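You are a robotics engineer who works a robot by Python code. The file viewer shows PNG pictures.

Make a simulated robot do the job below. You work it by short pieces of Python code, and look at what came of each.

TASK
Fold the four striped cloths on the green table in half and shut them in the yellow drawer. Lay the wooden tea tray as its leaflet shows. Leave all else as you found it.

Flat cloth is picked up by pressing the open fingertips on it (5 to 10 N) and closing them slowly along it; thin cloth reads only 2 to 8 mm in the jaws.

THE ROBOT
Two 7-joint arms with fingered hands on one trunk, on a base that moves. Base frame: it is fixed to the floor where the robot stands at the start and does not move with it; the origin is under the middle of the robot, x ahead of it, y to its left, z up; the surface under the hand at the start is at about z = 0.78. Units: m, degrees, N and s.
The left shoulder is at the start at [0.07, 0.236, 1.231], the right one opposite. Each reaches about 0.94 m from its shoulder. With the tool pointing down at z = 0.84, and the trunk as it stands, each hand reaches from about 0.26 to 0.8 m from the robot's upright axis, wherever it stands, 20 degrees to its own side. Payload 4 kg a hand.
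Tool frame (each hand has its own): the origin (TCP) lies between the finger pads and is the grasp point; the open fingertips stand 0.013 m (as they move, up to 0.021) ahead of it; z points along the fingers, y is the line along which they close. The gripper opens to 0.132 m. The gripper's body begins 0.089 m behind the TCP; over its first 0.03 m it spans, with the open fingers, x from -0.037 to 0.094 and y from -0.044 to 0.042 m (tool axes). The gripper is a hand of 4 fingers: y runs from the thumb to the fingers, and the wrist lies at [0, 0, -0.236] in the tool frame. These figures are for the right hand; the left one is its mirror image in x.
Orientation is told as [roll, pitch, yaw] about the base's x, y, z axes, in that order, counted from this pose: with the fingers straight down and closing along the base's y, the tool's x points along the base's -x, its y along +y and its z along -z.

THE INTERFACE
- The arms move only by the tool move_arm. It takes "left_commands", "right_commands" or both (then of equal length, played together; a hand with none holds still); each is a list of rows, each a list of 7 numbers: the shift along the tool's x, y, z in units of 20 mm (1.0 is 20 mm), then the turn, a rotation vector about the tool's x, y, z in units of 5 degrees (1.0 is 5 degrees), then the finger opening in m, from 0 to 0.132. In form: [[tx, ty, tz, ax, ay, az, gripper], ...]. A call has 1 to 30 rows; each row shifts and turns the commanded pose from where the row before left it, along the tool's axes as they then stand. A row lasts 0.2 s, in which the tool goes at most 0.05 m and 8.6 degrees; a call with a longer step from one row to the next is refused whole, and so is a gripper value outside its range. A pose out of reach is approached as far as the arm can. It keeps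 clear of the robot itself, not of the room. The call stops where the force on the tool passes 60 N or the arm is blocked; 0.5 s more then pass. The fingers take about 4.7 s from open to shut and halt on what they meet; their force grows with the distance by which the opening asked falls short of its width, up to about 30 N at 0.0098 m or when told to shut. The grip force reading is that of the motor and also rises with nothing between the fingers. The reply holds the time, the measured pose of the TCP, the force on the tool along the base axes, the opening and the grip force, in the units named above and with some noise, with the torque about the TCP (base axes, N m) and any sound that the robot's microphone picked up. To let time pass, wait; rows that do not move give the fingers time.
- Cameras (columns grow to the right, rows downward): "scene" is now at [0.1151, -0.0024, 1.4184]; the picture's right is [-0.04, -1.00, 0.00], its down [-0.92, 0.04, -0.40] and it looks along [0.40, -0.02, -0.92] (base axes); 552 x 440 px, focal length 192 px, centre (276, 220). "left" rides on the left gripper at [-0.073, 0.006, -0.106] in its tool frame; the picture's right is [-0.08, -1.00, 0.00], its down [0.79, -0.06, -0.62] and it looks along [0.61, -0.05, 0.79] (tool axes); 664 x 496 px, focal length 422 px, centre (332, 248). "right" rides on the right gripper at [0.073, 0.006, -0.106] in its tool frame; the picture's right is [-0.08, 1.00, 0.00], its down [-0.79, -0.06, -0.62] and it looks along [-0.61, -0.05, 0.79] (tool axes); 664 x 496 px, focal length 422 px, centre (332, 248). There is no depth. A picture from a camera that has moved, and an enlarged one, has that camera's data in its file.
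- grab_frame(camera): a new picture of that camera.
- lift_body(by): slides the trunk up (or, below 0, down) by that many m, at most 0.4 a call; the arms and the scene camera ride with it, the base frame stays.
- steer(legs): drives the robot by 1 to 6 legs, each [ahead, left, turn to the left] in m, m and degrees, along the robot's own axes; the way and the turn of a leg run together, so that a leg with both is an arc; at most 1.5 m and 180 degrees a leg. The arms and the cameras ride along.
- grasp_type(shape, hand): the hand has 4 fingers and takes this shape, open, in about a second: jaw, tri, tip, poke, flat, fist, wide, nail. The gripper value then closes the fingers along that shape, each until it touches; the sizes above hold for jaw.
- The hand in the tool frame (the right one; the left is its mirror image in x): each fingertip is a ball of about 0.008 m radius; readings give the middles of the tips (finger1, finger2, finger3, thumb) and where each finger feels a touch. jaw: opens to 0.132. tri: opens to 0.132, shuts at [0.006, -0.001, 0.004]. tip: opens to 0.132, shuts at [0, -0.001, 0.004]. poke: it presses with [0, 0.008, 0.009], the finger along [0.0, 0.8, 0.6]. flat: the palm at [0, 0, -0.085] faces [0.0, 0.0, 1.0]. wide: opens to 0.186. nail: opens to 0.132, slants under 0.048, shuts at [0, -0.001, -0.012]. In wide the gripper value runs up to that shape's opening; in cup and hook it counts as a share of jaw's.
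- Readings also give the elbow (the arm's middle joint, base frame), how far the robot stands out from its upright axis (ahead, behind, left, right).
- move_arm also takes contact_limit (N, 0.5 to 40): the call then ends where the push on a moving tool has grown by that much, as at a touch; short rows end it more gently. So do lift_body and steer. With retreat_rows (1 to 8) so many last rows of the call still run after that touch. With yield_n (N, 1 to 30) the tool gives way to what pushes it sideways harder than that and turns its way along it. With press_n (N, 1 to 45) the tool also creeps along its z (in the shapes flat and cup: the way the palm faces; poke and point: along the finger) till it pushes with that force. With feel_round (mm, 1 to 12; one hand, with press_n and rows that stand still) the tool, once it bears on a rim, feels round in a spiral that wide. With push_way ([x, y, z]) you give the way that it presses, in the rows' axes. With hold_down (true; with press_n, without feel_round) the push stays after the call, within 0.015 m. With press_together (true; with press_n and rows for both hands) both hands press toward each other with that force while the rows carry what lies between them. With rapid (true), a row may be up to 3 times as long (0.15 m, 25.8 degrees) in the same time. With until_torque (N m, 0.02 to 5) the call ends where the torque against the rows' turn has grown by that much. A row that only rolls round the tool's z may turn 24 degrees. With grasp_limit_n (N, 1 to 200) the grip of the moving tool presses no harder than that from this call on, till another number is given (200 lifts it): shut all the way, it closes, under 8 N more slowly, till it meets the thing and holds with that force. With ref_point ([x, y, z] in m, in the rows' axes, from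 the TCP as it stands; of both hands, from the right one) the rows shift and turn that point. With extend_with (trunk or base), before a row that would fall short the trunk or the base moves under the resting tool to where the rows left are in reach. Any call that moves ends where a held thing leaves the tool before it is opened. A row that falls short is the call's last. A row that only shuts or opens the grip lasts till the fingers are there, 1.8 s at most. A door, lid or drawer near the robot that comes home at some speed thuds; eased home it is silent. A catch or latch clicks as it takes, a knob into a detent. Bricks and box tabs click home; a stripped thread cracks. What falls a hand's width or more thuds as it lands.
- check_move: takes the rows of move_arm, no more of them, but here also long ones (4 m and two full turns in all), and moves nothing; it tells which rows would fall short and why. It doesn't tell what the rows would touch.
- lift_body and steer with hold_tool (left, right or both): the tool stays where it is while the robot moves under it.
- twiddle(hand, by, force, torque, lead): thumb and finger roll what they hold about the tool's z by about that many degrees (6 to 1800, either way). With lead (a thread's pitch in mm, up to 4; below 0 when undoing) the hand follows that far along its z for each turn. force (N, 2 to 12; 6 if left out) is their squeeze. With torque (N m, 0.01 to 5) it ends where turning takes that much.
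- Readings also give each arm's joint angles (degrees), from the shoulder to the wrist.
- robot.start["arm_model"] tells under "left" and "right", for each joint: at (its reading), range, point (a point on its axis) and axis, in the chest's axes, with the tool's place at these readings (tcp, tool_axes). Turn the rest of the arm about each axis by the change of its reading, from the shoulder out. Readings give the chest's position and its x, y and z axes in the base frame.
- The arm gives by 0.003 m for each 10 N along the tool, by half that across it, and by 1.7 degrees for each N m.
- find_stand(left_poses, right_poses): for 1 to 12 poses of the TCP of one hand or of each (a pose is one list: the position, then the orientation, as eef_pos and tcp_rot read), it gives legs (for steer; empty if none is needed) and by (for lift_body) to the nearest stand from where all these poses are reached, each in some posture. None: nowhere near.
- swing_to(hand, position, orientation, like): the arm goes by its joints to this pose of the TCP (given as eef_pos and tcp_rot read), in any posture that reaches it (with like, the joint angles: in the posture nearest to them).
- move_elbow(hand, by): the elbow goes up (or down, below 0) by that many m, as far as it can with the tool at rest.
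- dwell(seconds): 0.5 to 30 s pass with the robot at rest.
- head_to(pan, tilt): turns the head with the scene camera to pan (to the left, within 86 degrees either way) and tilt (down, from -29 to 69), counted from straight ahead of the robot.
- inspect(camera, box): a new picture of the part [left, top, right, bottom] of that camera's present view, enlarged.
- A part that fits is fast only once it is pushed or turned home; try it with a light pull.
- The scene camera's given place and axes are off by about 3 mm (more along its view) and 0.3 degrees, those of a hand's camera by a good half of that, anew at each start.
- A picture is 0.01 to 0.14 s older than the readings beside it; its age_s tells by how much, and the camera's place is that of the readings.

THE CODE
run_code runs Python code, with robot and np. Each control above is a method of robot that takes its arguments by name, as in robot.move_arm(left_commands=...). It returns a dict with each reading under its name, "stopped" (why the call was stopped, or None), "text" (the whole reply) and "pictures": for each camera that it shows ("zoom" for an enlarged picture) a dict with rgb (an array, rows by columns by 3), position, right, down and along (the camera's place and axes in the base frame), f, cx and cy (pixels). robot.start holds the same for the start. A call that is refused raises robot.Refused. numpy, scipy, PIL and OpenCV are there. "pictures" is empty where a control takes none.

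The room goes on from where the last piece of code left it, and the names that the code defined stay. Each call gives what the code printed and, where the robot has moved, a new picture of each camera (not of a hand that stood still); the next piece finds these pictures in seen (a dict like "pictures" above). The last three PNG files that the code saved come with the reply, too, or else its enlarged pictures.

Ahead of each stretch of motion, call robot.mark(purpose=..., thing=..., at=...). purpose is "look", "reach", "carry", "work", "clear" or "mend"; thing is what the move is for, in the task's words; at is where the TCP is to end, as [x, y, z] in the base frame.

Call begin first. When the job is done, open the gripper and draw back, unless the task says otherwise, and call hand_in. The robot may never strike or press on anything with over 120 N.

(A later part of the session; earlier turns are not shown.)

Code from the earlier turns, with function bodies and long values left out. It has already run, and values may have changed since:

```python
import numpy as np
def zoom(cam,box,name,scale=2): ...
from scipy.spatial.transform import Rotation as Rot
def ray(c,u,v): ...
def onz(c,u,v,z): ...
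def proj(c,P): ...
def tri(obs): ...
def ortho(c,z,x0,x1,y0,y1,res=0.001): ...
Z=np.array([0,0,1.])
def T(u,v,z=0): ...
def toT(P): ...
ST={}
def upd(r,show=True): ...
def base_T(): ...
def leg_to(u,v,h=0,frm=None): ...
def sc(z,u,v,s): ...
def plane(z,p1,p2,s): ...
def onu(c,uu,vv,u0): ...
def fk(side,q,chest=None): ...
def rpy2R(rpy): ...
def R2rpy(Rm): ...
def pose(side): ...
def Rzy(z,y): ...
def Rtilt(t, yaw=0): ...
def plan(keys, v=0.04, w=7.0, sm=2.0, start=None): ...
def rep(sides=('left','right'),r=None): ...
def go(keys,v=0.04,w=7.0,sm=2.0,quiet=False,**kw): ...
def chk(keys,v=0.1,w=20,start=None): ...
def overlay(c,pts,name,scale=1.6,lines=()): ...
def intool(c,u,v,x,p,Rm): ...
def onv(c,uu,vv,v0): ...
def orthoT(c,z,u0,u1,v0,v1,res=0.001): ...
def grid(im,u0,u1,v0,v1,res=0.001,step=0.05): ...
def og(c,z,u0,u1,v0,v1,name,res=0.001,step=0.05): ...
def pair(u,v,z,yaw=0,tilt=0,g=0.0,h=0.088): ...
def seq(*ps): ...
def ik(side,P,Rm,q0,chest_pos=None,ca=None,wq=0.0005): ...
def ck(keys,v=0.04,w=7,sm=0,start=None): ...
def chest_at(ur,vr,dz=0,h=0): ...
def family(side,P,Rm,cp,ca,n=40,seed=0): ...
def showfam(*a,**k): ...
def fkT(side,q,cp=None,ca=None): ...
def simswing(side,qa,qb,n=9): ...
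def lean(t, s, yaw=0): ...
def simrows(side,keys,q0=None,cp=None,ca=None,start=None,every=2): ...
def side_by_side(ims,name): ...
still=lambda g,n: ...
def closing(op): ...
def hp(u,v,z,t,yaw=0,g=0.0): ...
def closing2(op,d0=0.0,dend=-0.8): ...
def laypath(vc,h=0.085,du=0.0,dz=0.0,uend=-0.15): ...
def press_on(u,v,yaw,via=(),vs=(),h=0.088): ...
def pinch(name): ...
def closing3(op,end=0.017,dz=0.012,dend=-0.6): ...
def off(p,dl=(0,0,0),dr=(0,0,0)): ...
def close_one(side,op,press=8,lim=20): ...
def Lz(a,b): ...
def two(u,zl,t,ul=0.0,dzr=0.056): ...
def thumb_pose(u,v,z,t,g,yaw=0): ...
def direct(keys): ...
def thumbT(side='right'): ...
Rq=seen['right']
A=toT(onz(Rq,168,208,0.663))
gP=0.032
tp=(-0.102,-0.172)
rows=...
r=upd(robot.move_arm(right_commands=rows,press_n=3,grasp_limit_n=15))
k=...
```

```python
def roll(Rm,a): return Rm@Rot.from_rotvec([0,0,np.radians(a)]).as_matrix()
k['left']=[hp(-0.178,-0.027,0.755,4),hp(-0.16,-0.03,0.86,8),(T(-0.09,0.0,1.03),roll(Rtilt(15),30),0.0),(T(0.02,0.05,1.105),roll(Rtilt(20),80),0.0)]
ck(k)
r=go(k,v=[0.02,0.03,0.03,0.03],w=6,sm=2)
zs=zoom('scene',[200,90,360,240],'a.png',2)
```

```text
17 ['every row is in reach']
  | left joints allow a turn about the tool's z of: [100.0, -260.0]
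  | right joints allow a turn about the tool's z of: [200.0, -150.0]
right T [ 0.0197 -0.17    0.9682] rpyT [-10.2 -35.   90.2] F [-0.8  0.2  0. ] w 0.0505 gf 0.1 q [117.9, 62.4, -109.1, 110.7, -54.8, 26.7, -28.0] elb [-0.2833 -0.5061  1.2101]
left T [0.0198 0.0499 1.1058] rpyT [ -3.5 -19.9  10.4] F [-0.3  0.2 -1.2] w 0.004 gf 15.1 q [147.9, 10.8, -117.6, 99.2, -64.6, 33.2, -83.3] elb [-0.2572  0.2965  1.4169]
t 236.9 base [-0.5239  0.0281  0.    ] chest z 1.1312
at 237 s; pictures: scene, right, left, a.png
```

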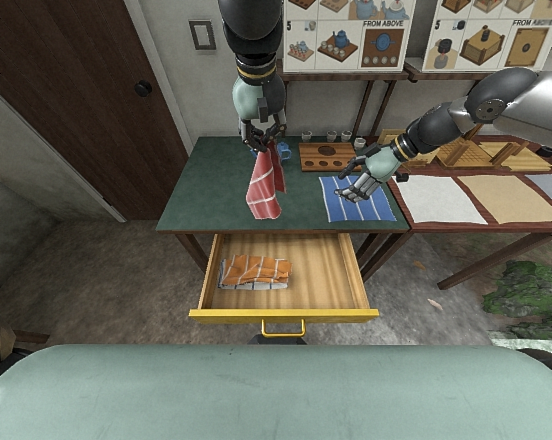

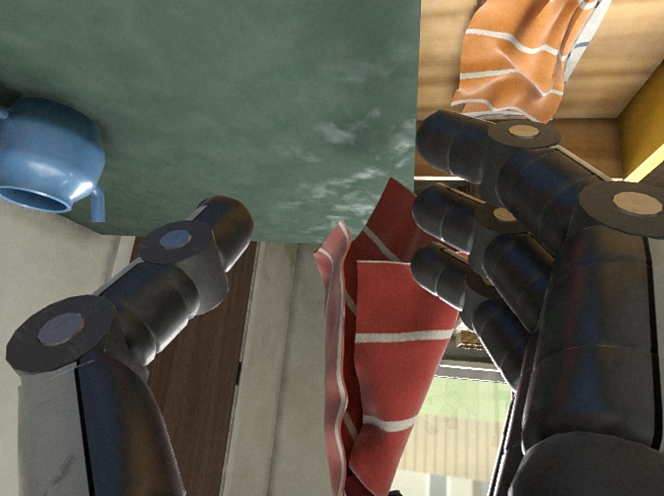

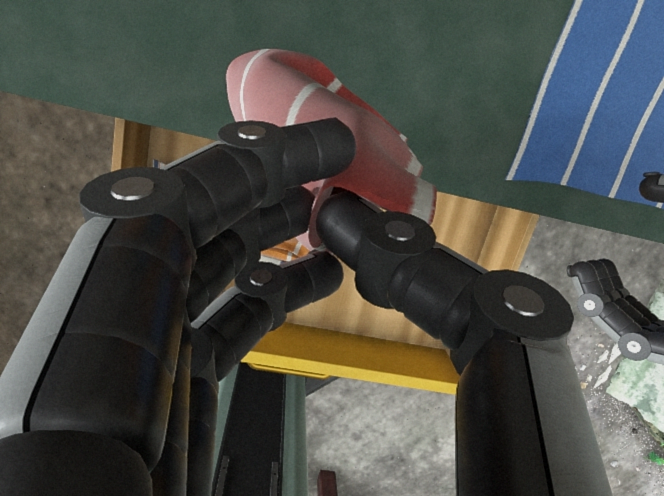

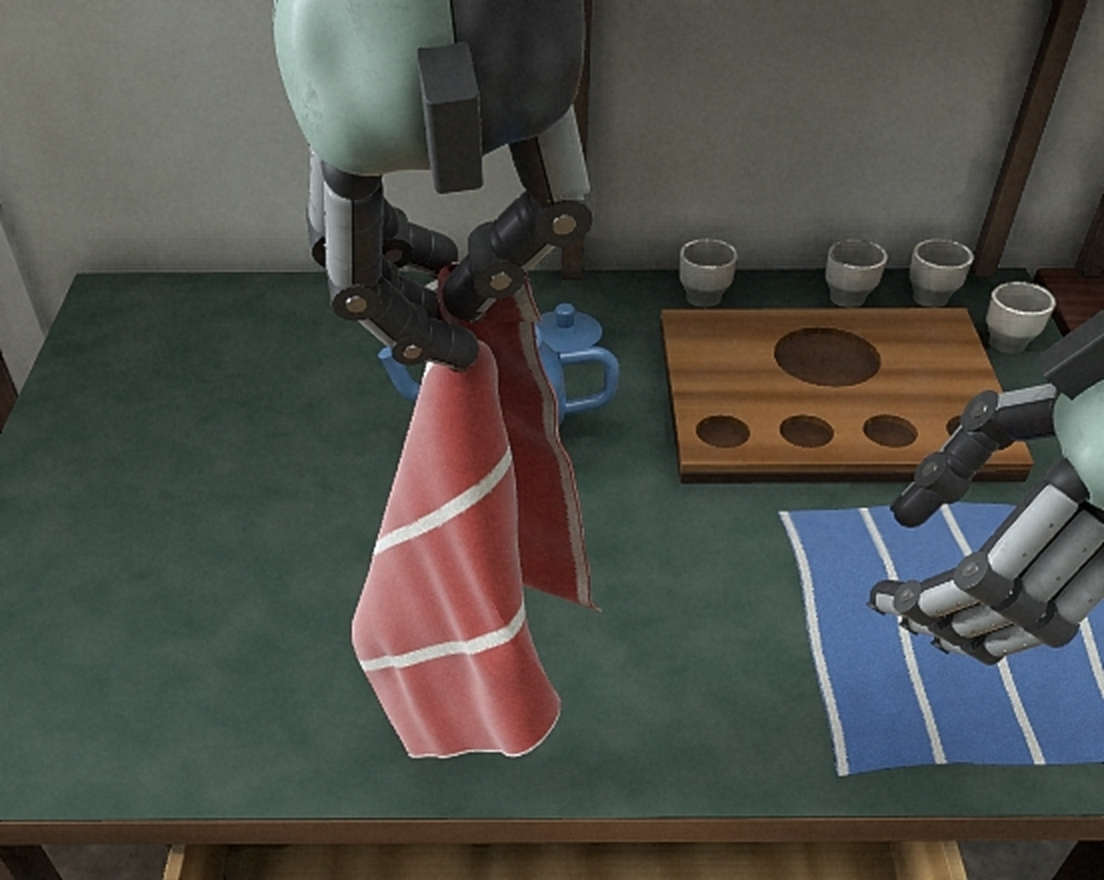

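```python
zr=zoom('right',[280,160,500,460],'b.png',1.6)
zs=zoom('scene',[235,135,305,225],'c.png',2)
zl=zoom('left',[210,30,460,250],'a.png',1.6)
```

```text
at 239 s; pictures: b.png, c.png, a.png
```

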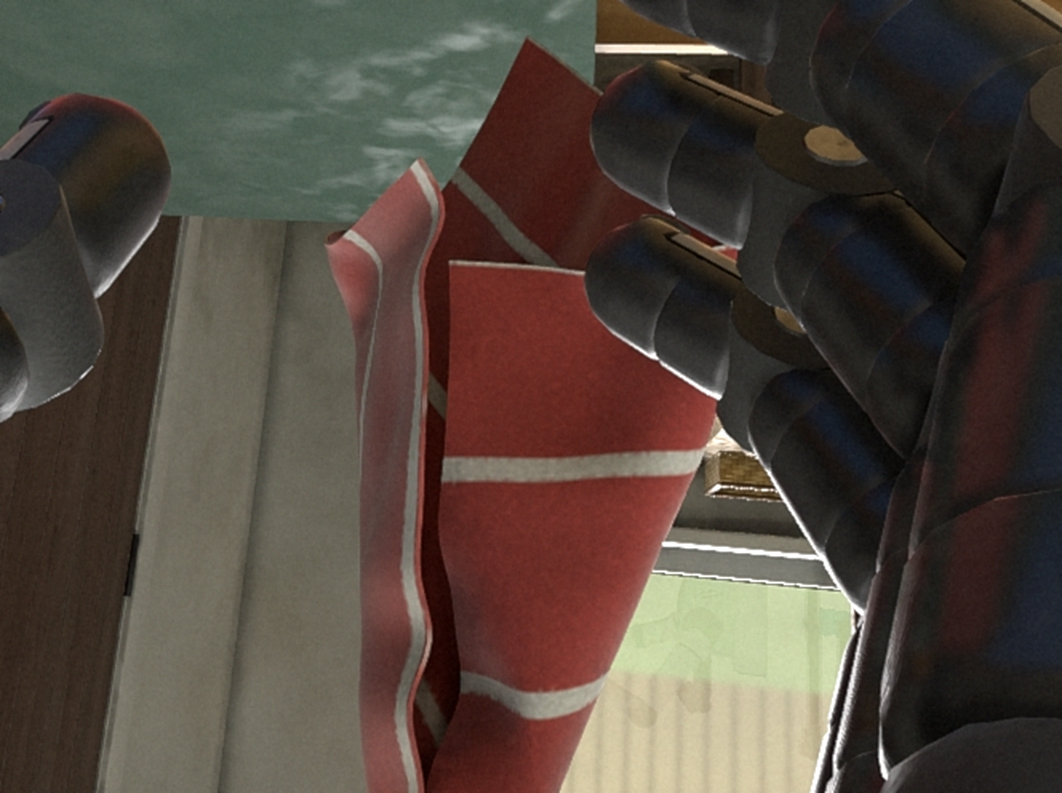

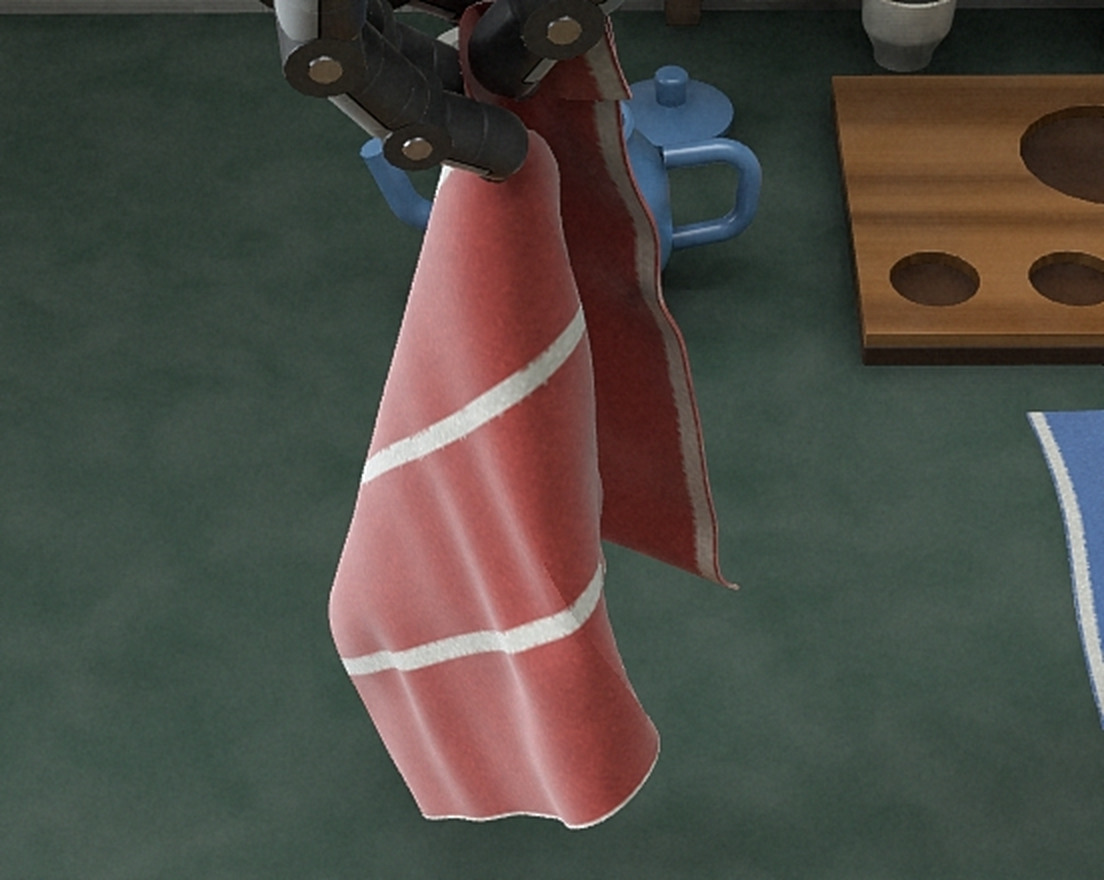

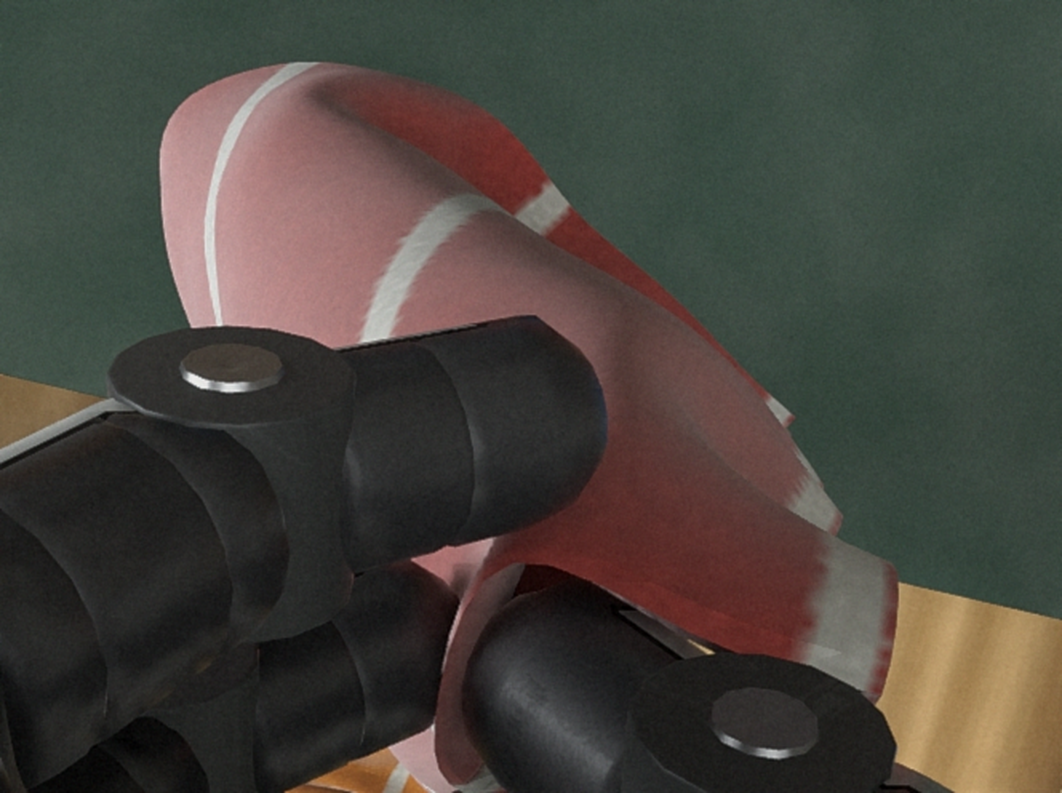

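```python
for nm,o in {'D':[sc(zr,421,160,1.6),sc(zs,738,587,2)],'D2':[sc(zr,421,160,1.6),sc(zl,793,418,1.6)],'D bend':[sc(zr,444,195,1.6),sc(zs,718,577,2)],'edge kink':[sc(zr,430,640,1.6),sc(zs,684,340,2)],
   'A':[sc(zr,450,261,1.6),sc(zs,640,715,2)],'stripe3 end':[sc(zr,345,235,1.6),sc(zl,558,190,1.6)]}.items():
    X,e=tri(o);print(nm,toT(X),np.round(e,4))
p0,d0=ray(zr,450/1.6,261/1.6)
for t in(0.27,0.29,0.31,0.33): print('A ray',toT(p0+t*d0),proj(zs,p0+t*d0)*2)
for a,b in[(420,300),(420,400),(414,520)]:
    p0,d0=ray(zr,(a+7)/1.6,b/1.6)
    ts=np.linspace(0.2,0.4,201);uv=proj(zs,p0+ts[:,None]*d0)*2
    ex=np.interp(uv[:,1],[300,340,450,577],[662,684,702,718]);i=np.argmin(abs(uv[:,0]-ex));print('edge',toT(p0+ts[i]*d0),uv[i])
```

```text
D [ 0.0382 -0.0182  0.9102] [0.0016 0.0016]
D2 [ 0.0405 -0.0195  0.9118] [0.0013 0.0013]
D bend [ 0.033  -0.0114  0.9181] [0.0005 0.0005]
edge kink [0.0246 0.0017 1.0241] [0.0072 0.0072]
A [0.0145 0.0155 0.9115] [0.0259 0.0259]
stripe3 end [0.0714 0.0393 0.9162] [0.0012 0.0012]
A ray [ 0.028  -0.0304  0.9415] [784.1172 531.458 ]
A ray [ 0.0303 -0.0112  0.9364] [720.0799 538.7133]
A ray [0.0327 0.008  0.9312] [657.2623 545.8304]
A ray [0.035  0.0271 0.926 ] [595.6298 552.8132]
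edge [ 0.036  -0.0074  0.9462] [708.4074 502.185 ]
edge [ 0.0341 -0.0045  0.9718] [702.1263 440.9504]
edge [0.0337 0.0011 1.0015] [686.051  359.5248]
at 239 s; pictures: none, as the robot has not moved
```

```python
def side_R(l,yaw,t=0):
    return Rot.from_rotvec(Z*np.radians(yaw)).as_matrix()@lean(t,l)
Rg=side_R(72,-10);GP=T(0.039,0.006,0.940)
k={'right':[(GP-0.055*Rg[:,2],Rg,0.032)]}
simrows('right',k['right']+[(GP,Rg,0.032)],every=3);ck({'right':k['right']+[(GP,Rg,0.032)]})
robot.mark(purpose='mend',thing='red striped cloth',at=list(GP))
r=go(k,v=0.025,w=5,sm=2)
Rq=robot.grab_frame(camera='right')['pictures']['right']
overlay(Rq,[T(0.039,-0.018,0.911),T(0.036,-0.007,0.946),T(0.034,-0.004,0.972)]+[GP+Rg@np.array(f) for f in ST['right_fingertips']],'a.png')
```

```text
[ 0.0216 -0.1476  0.9662] [ 113.   63. -108.  110.  -48.   28.  -26.] 0.0
   [ 0.027  -0.0806  0.9602] [  99.   63. -105.  110.  -24.   29.  -19.] 0.0
   [0.039 0.006 0.94 ] [  87.   54. -103.  107.   -9.   24.  -15.] 0.0
7 ['every row is in reach']
  | right joints allow a turn about the tool's z of: [190.0, -170.0]
right T [ 0.0305 -0.0457  0.9561] rpyT [  0.4 -71.8  79.7] F [-1.2  0.7 -0.1] w 0.0329 gf 0.0 q [90.8, 61.8, -103.7, 109.9, -11.1, 29.2, -15.7] elb [-0.2626 -0.504   1.125 ]
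t 241.4 base [-0.5239  0.0281  0.    ] chest z 1.1297
at 241 s; pictures: scene, right, a.png
```

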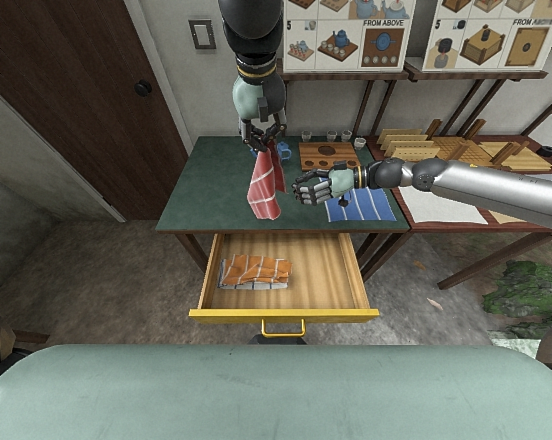

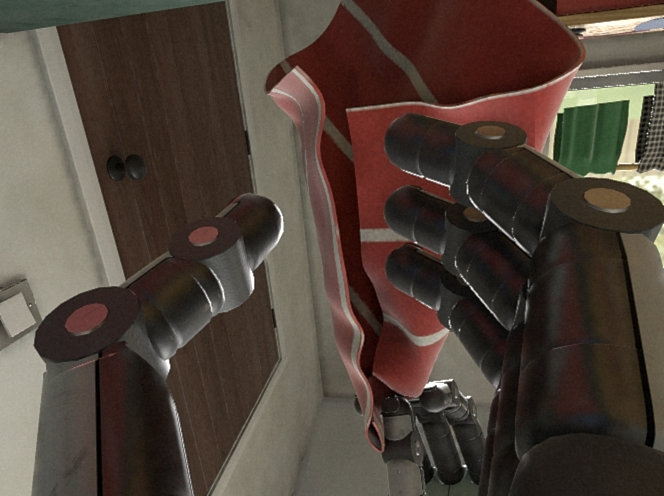

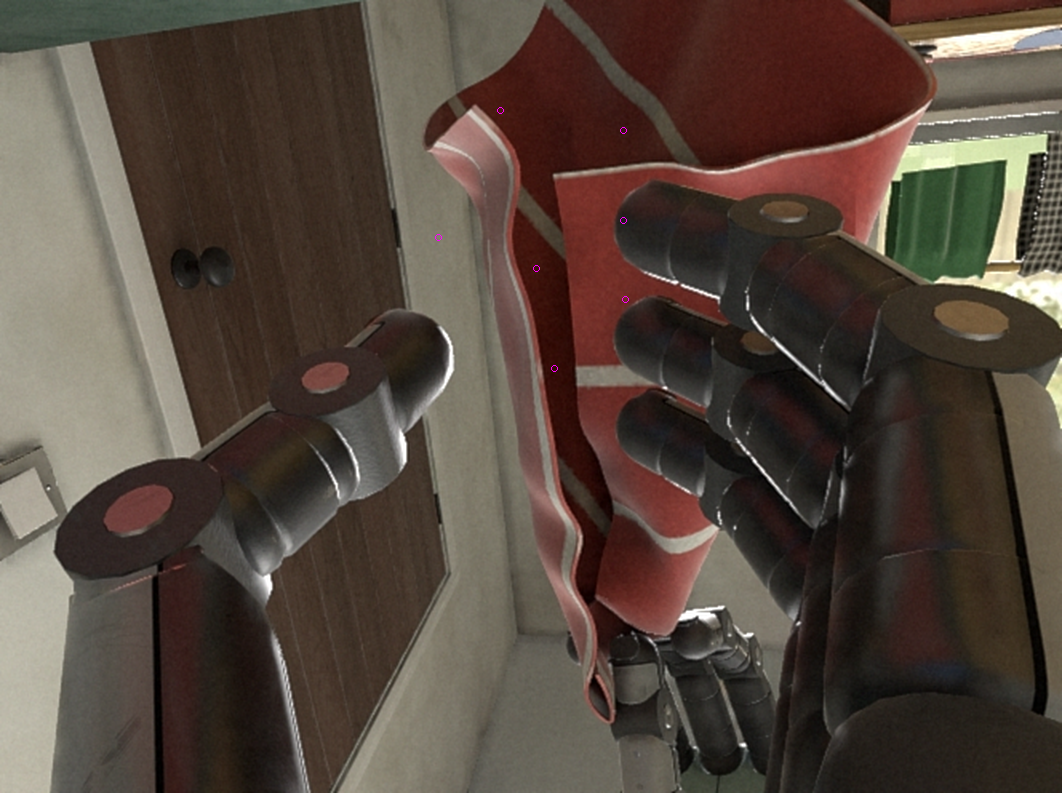

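```python
for nm,o in {'A':[sc(zr,450,261,1.6),sc(Rq,555,176,1.6)],'D':[sc(zr,421,160,1.6),sc(Rq,475,106,1.6)],'A stripe':[sc(zr,443,469,1.6),sc(Rq,577,376,1.6)]}.items():
    X,e=tri(o);print(nm,toT(X),np.round(e,4))
GP=T(0.044,0.006,0.940)
r=go({'right':[(GP,Rg,0.032)]},v=0.014,sm=1.5)
r=upd(robot.move_arm(right_commands=[[0,0,0,0,0,0,0.0]]*2,grasp_limit_n=12));rep(['right'],r);print(ST['right_fingertips'])
zs=zoom('scene',[235,125,335,225],'c.png',2)
```

```text
A [0.0353 0.0259 0.9263] [0.0004 0.0004]
D [ 0.0415 -0.0197  0.9108] [0.0026 0.0026]
A stripe [0.0331 0.0311 0.9859] [0.0005 0.0005]
  | right joints allow a turn about the tool's z of: [200.0, -170.0]
right T [0.0438 0.0068 0.94  ] rpyT [  0.7 -71.9  79.1] F [-1.   0.1 -0.2] w 0.0329 gf 0.1 q [87.4, 54.0, -102.3, 107.3, -9.3, 23.4, -14.8] elb [-0.2251 -0.4754  1.1132]
t 243.0 base [-0.5239  0.0281  0.    ] chest z 1.1297
  | right joints allow a turn about the tool's z of: [200.0, -170.0]
right T [0.044  0.0065 0.9401] rpyT [  0.6 -71.9  79.1] F [-1.1  0.1  0. ] w 0.0 gf 11.8 q [87.4, 54.0, -102.3, 107.3, -9.3, 23.5, -14.8] elb [-0.2251 -0.4754  1.1132]
t 245.9 base [-0.5239  0.0281  0.    ] chest z 1.1297
[[0.023, 0.0, 0.0027], [0.0, 0.0069, 0.0063], [-0.0232, -0.0014, 0.0048], [0.0004, -0.0102, 0.0035]]
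at 246 s; pictures: scene, right, c.png
```

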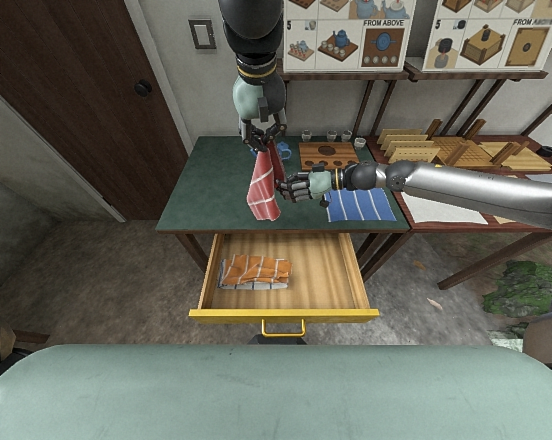

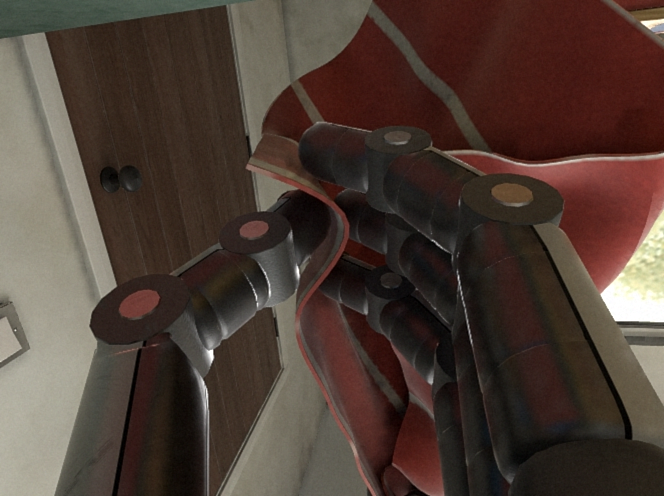

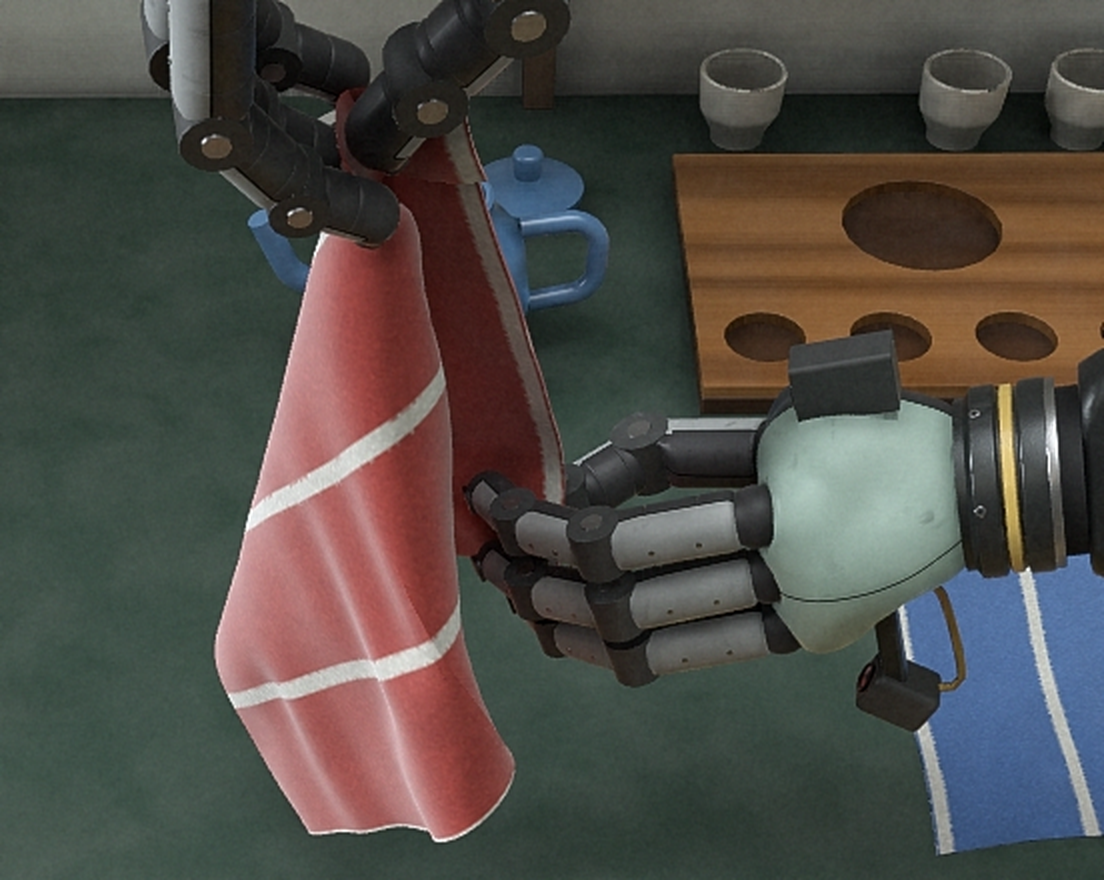

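```python
pl,Rl=pose('left')
k={'right':[(T(0.04,-0.05,1.01),lean(10,38),0.0),(T(0.035,-0.055,1.12),lean(20,5),0.0)],
   'left':[(T(0.02,0.095,1.10),roll(Rtilt(20),75),0.0),(T(0.02,0.115,1.05),roll(lean(15,-20),60),0.0)]}
k2={'left':[(T(0.02,0.14,1.03),roll(lean(15,-28),45),0.036),(T(0.02,0.17,0.975),side_R(-55,0,5),0.036)]}
for s in k: simrows(s,k[s]+k2.get(s,[]),every=4)
ck(k)
r=go(k,v=0.025,w=6,sm=2)
zs=zoom('scene',[200,90,360,240],'a.png',2)
```

```text
[ 0.0432 -0.0048  0.9541] [  94.   54. -103.  108.  -17.   23.  -14.] 0.0
   [ 0.04   -0.05    1.0101] [ 117.   47. -106.  107.  -48.   25.  -13.] 0.0
   [ 0.036 -0.054  1.098] [ 136.   28. -108.  101.  -70.   27.  -11.] 0.0
   [ 0.035 -0.055  1.12 ] [ 140.   23. -109.   98.  -75.   28.  -13.] 0.0
   [0.0199 0.0874 1.1009] [ 148.   16. -119.  102.  -65.   32.  -82.] 0.0
   [0.02   0.1124 1.0564] [ 139.   35. -117.  110.  -56.   27.  -68.] 0.0
   [0.02   0.1421 1.0261] [ 132.   49. -117.  113.  -50.   25.  -53.] 0.0
   [0.02   0.1561 1.0006] [ 123.   56. -116.  109.  -43.   33.  -40.] 0.0
   [0.02  0.17  0.975] [ 112.   64. -113.  107.  -33.   39.  -24.] 0.0
10 ['every row is in reach']
  | left joints allow a turn about the tool's z of: [110.0, -240.0]
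  | right joints allow a turn about the tool's z of: [180.0, -170.0]
right T [ 0.0352 -0.0532  1.1198] rpyT [-20.1  -5.   90.5] F [-1.   5.4 -3.4] w 0.0 gf 11.8 q [143.3, 22.4, -112.3, 99.7, -70.8, 29.6, -11.4] elb [-0.2462 -0.318   1.3908]
left T [0.0205 0.1144 1.0507] rpyT [-25.4  -2.   33.1] F [ 1.3 -4.8  1.8] w 0.0034 gf 15.1 q [137.2, 38.2, -115.8, 111.8, -54.9, 25.3, -65.7] elb [-0.2467  0.4521  1.335 ]
t 249.8 base [-0.5239  0.0281  0.    ] chest z 1.1311
at 250 s; pictures: scene, right, left, a.png
```

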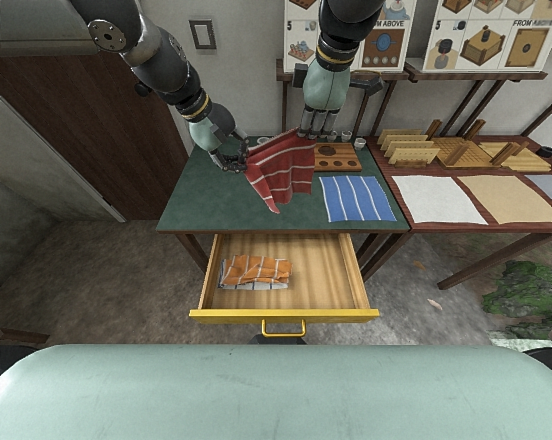

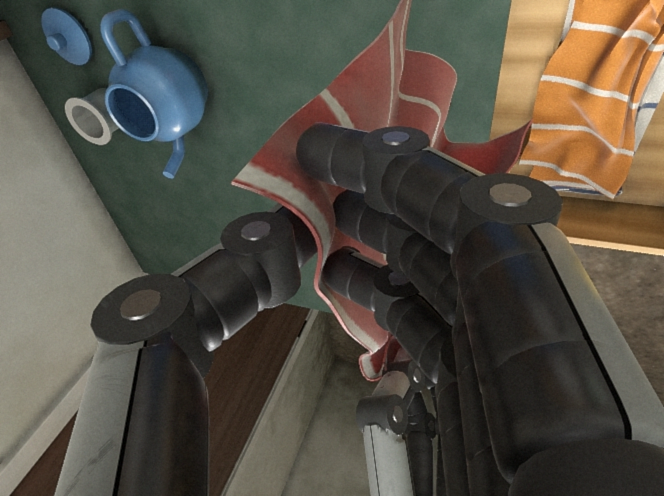

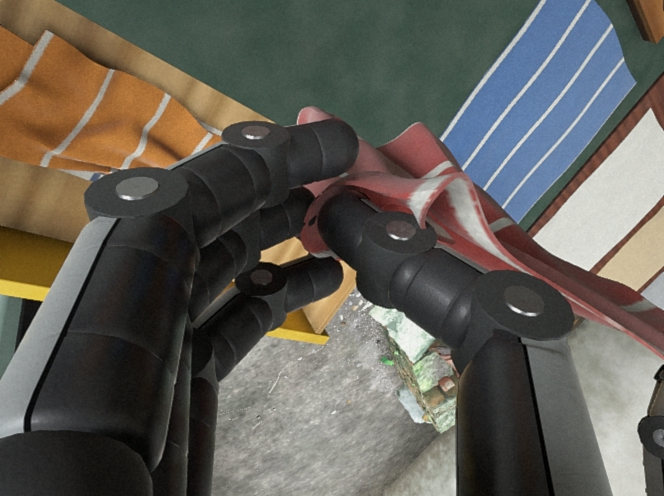

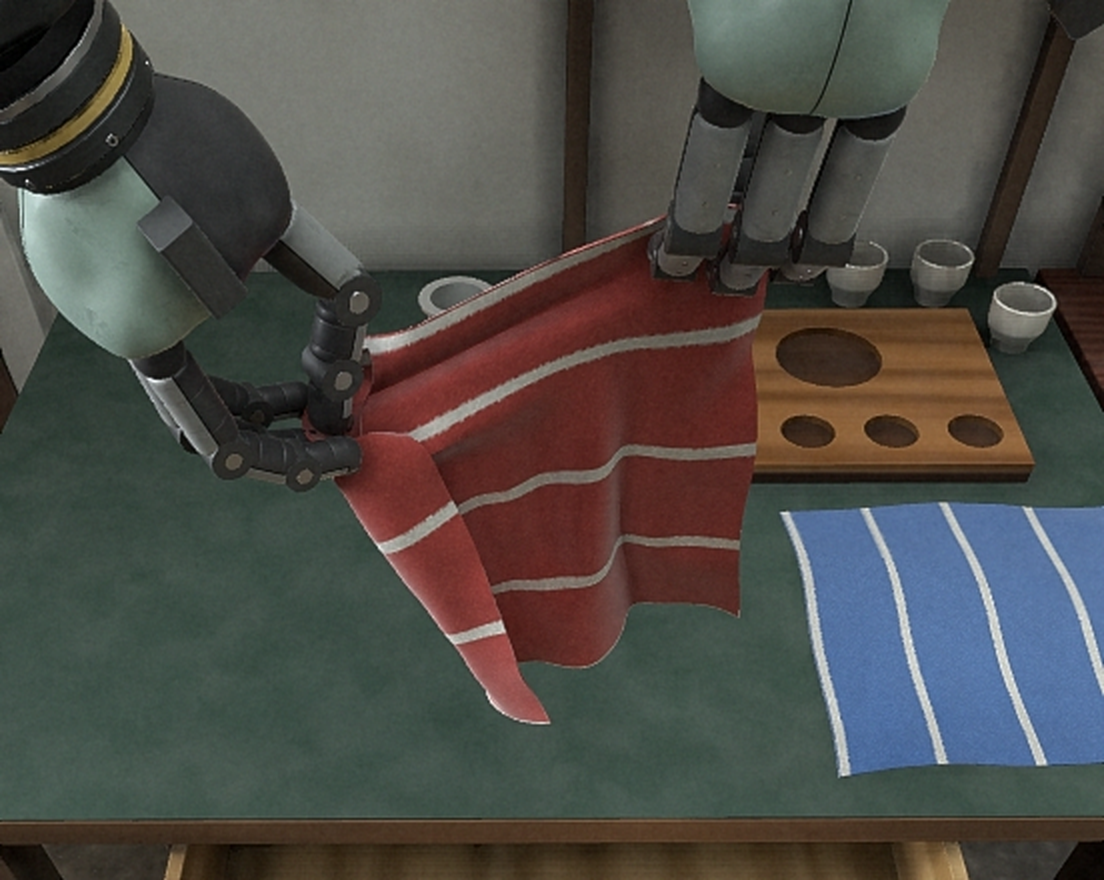

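```python
r=upd(robot.move_arm(left_commands=[[0,0,-0.3,0,0,0,0.036]]+still(0.036,2)))
r=go({'left':[(T(0.02,0.145,1.035),roll(lean(15,-28),45),0.036),(T(0.025,0.13,0.965),side_R(-60,0,5),0.036)]},v=0.025,w=6,sm=2)
zs=zoom('scene',[230,100,390,250],'a.png',2)
```

```text
| left joints allow a turn about the tool's z of: [160.0, -200.0]
left T [0.0245 0.1305 0.9657] rpyT [-4.8 59.9 90.4] F [ 2.   1.9 -1.4] w 0.0372 gf 0.0 q [104.5, 61.8, -109.5, 108.2, -25.6, 35.0, -20.4] elb [-0.2664  0.5508  1.1691]
t 258.0 base [-0.5239  0.0281  0.    ] chest z 1.1311
at 258 s; pictures: scene, left, a.png
```

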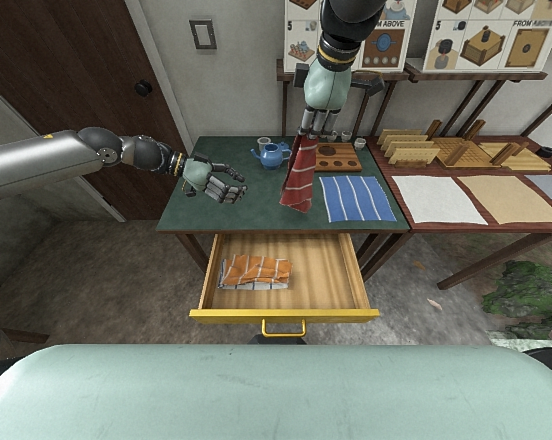

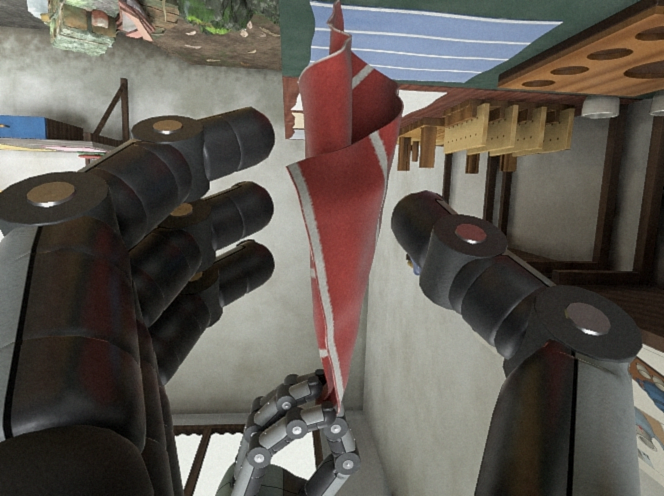

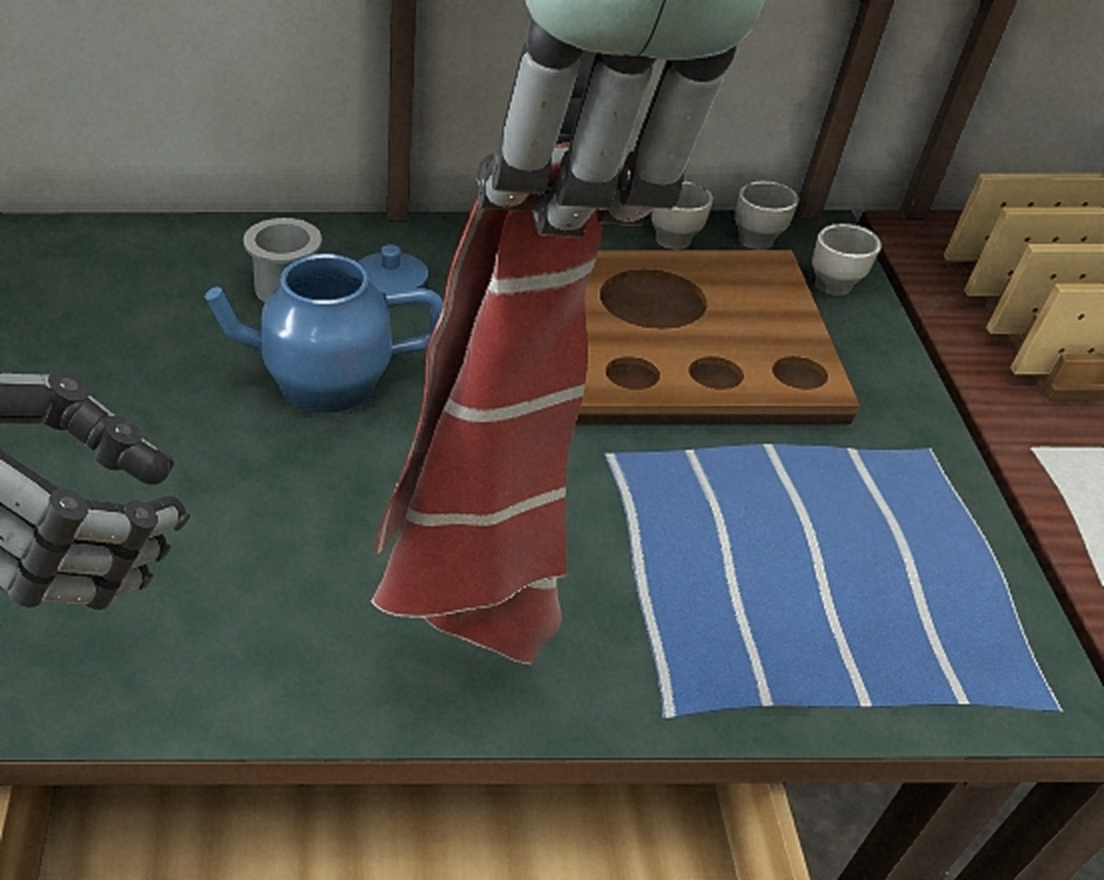

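```python
zl=zoom('left',[240,0,440,260],'b.png',1.6)
zs=zoom('scene',[268,150,328,220],'c.png',2)
zr=zoom('right',[150,0,550,350],'a.png',1.6)
```

```text
at 259 s; pictures: b.png, c.png, a.png
```

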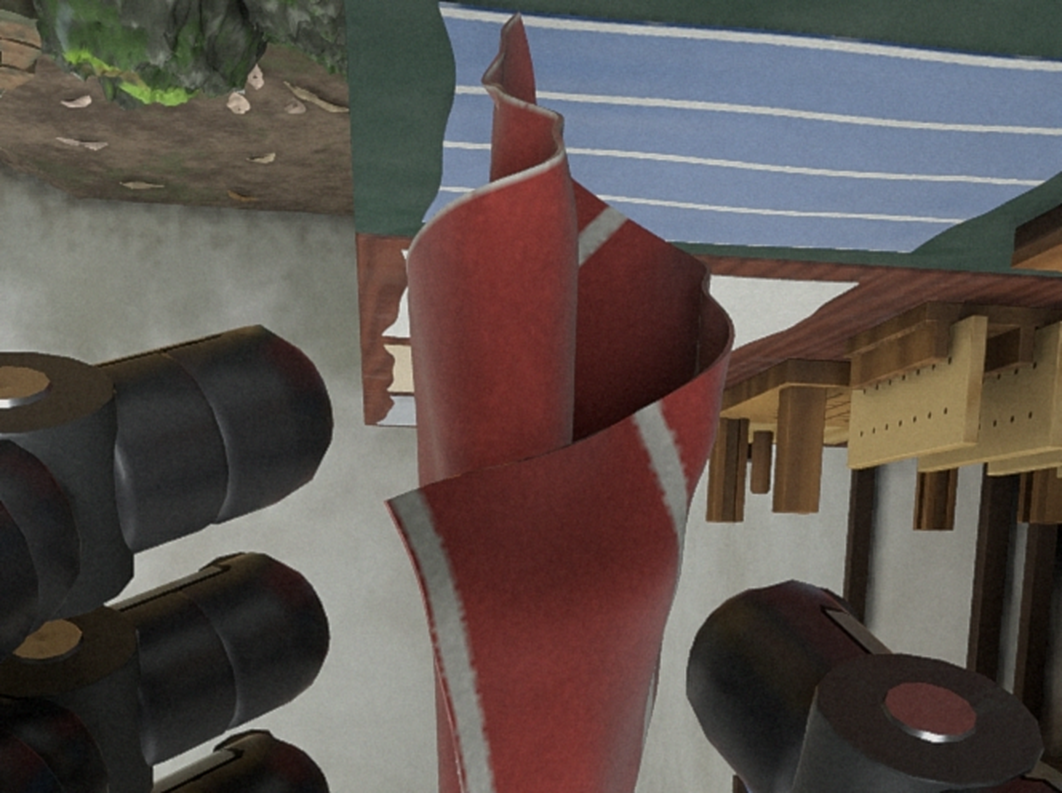

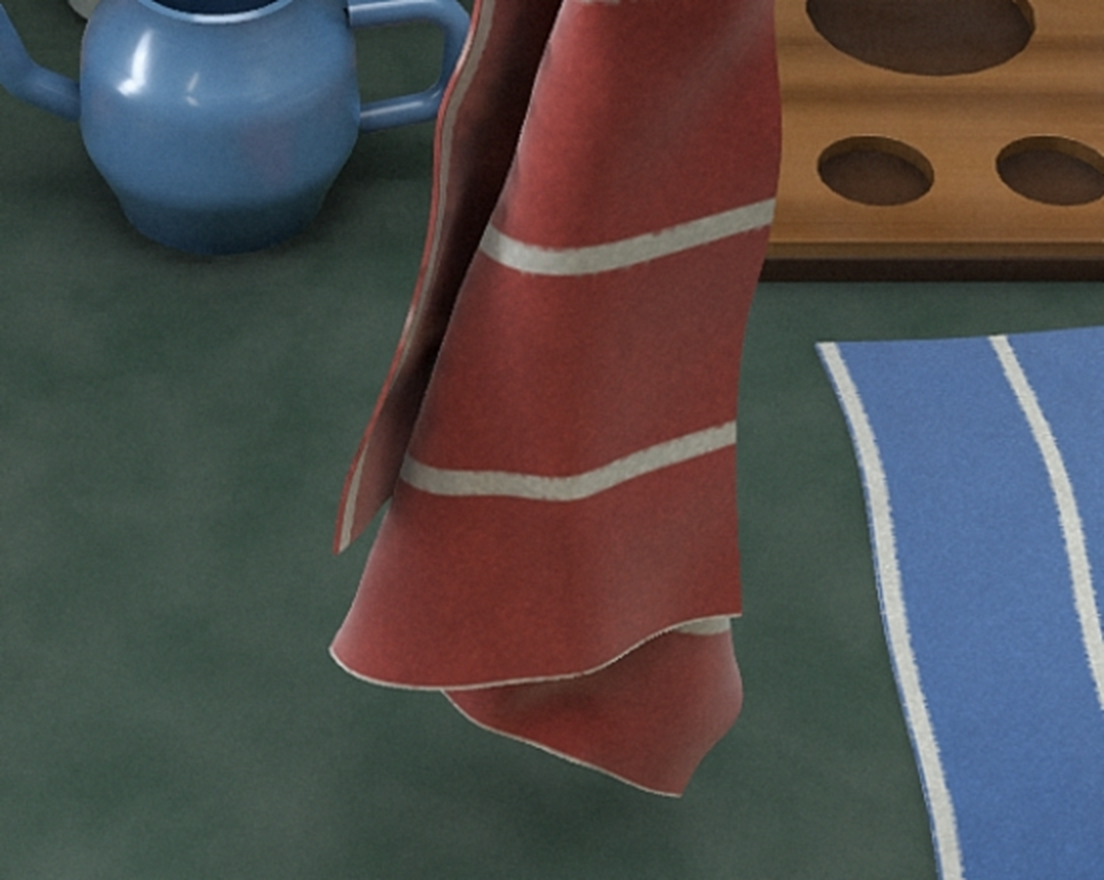

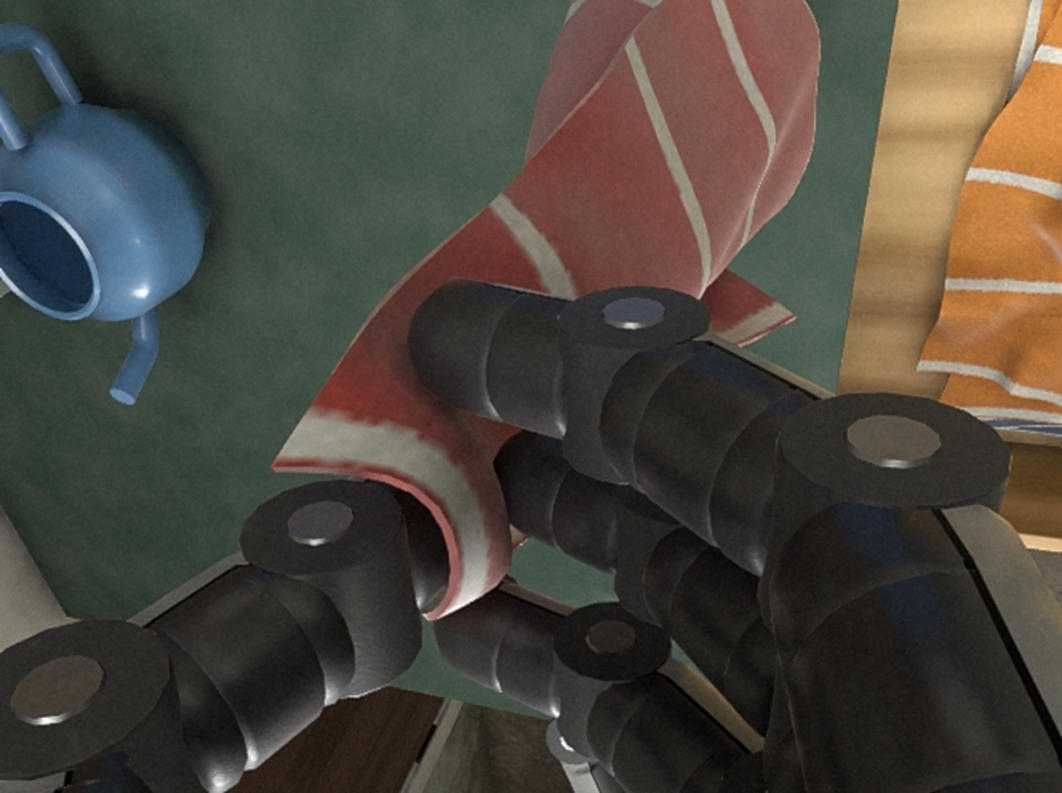

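```python
for nm,o in {'E':[sc(zl,386,501,1.6),sc(zs,336,553,2),sc(zr,795,319,1.6)],'near fold bottom':[sc(zl,470,197,1.6),sc(zs,331,652,2)],'near fold bottom b':[sc(zl,545,165,1.6),sc(zs,331,652,2)],'A':[sc(zl,518,13,1.6),sc(zs,680,796,2)]}.items():
    X,e=tri(o);print(nm,toT(X),np.round(e,4))
def epi(c1,a,b,c2,poly,ts=np.linspace(0.1,0.5,801)):
    p0,d0=ray(c1,a,b);P=p0+ts[:,None]*d0;uv=proj(c2,P);poly=np.array(poly,float)
    dense=np.concatenate([np.linspace(poly[i],poly[i+1],60) for i in range(len(poly)-1)])
    D=np.linalg.norm(uv[:,None]-dense[None],axis=2).min(1);i=D.argmin();return toT(P[i]),D[i]
edge=np.array([(336,553),(352,470),(385,390),(410,315),(432,220),(440,120),(480,0)])/2
for a,b in[(410,570),(432,660),(460,790)]: print('edge',epi(zl,a/1.6,b/1.6,zs,edge))
bot=np.array([(331,652),(360,678),(420,688),(520,683),(600,665),(680,627),(741,614)])/2
for a,b in[(412,250),(440,212),(500,183),(556,155)]: print('near wall bottom',epi(zl,a/1.6,b/1.6,zs,bot))
p0,d0=ray(zl,648/1.6,406/1.6)
E=tri([sc(zl,386,501,1.6),sc(zs,336,553,2),sc(zr,795,319,1.6)])[0]
ts=np.linspace(0.15,0.35,201);P=p0+ts[:,None]*d0;i=np.where(abs(np.linalg.norm(P-E,axis=1)-0.06)<0.001)[0];print('stripe end cands',toT(P[i]))
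```

```text
E [0.0112 0.0125 0.9421] [0.0035 0.003  0.003 ]
near fold bottom [0.0293 0.0102 0.8867] [0.0002 0.0002]
near fold bottom b [0.0412 0.0096 0.878 ] [0.003 0.003]
A [ 0.0474 -0.0912  0.8115] [0.0026 0.0026]
edge (array([0.0196, 0.0072, 0.9552]), np.float64(0.11149066681720773))
edge (array([0.0245, 0.0011, 0.9729]), np.float64(0.16572792724046698))
edge (array([ 0.0313, -0.0063,  1.0005]), np.float64(0.3616784486016915))
near wall bottom (array([0.019 , 0.0101, 0.8967]), np.float64(0.12330876049451077))
near wall bottom (array([ 0.0269, -0.0373,  0.8772]), np.float64(0.09459397202983842))
near wall bottom (array([ 0.0417, -0.0537,  0.8657]), np.float64(0.08151098483408172))
near wall bottom (array([ 0.0567, -0.0674,  0.8545]), np.float64(0.11844250321910721))
stripe end cands [[ 0.0552  0.0519  0.9284]
 [ 0.0554  0.0509  0.9282]
 [ 0.0556  0.0499  0.9281]
 [ 0.0558  0.049   0.928 ]
 [ 0.066   0.0035  0.922 ]
 [ 0.0662  0.0025  0.9219]
 [ 0.0664  0.0015  0.9217]
 [ 0.0667  0.0006  0.9216]
 [ 0.0669 -0.0004  0.9215]]
at 259 s; pictures: none, as the robot has not moved
```

```python
pr,Rr_=pose('right')
Rn=Rot.from_rotvec(Z*np.radians(-75)).as_matrix()@Rr_
pn=T(-0.005,-0.053,1.12)
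RgL=side_R(-75,0);GPL=T(0.054,-0.038,0.965)
k={'right':[(pn,Rn,0.0)],'left':[(GPL-0.075*RgL[:,2],RgL,0.03)]}
simrows('right',k['right'],every=4);simrows('left',k['left']+[(GPL,RgL,0.03)],every=3);ck(k)
```

```text
[ 0.0314 -0.0538  1.1204] [ 143.   21. -112.   99.  -73.   29.   -5.] 0.0
   [ 0.0168 -0.0535  1.1202] [ 143.   13. -111.   96.  -82.   30.   20.] 0.0
   [ 0.0023 -0.0532  1.1201] [ 147.    4. -119.   90.  -84.   40.   42.] 0.0
   [-0.005 -0.053  1.12 ] [ 149.   -2. -124.   86.  -84.   47.   52.] 0.0
   [0.0347 0.0972 0.9722] [ 100.   57. -107.  104.  -19.   37.  -18.] 0.0
   [ 0.054  -0.0038  0.9742] [  89.   44. -102.   96.   -8.   36.  -14.] 0.0
   [ 0.054 -0.038  0.965] [  88.   40. -101.   95.   -7.   33.  -13.] 0.0
11 ['every row is in reach']
at 259 s; pictures: scene
```

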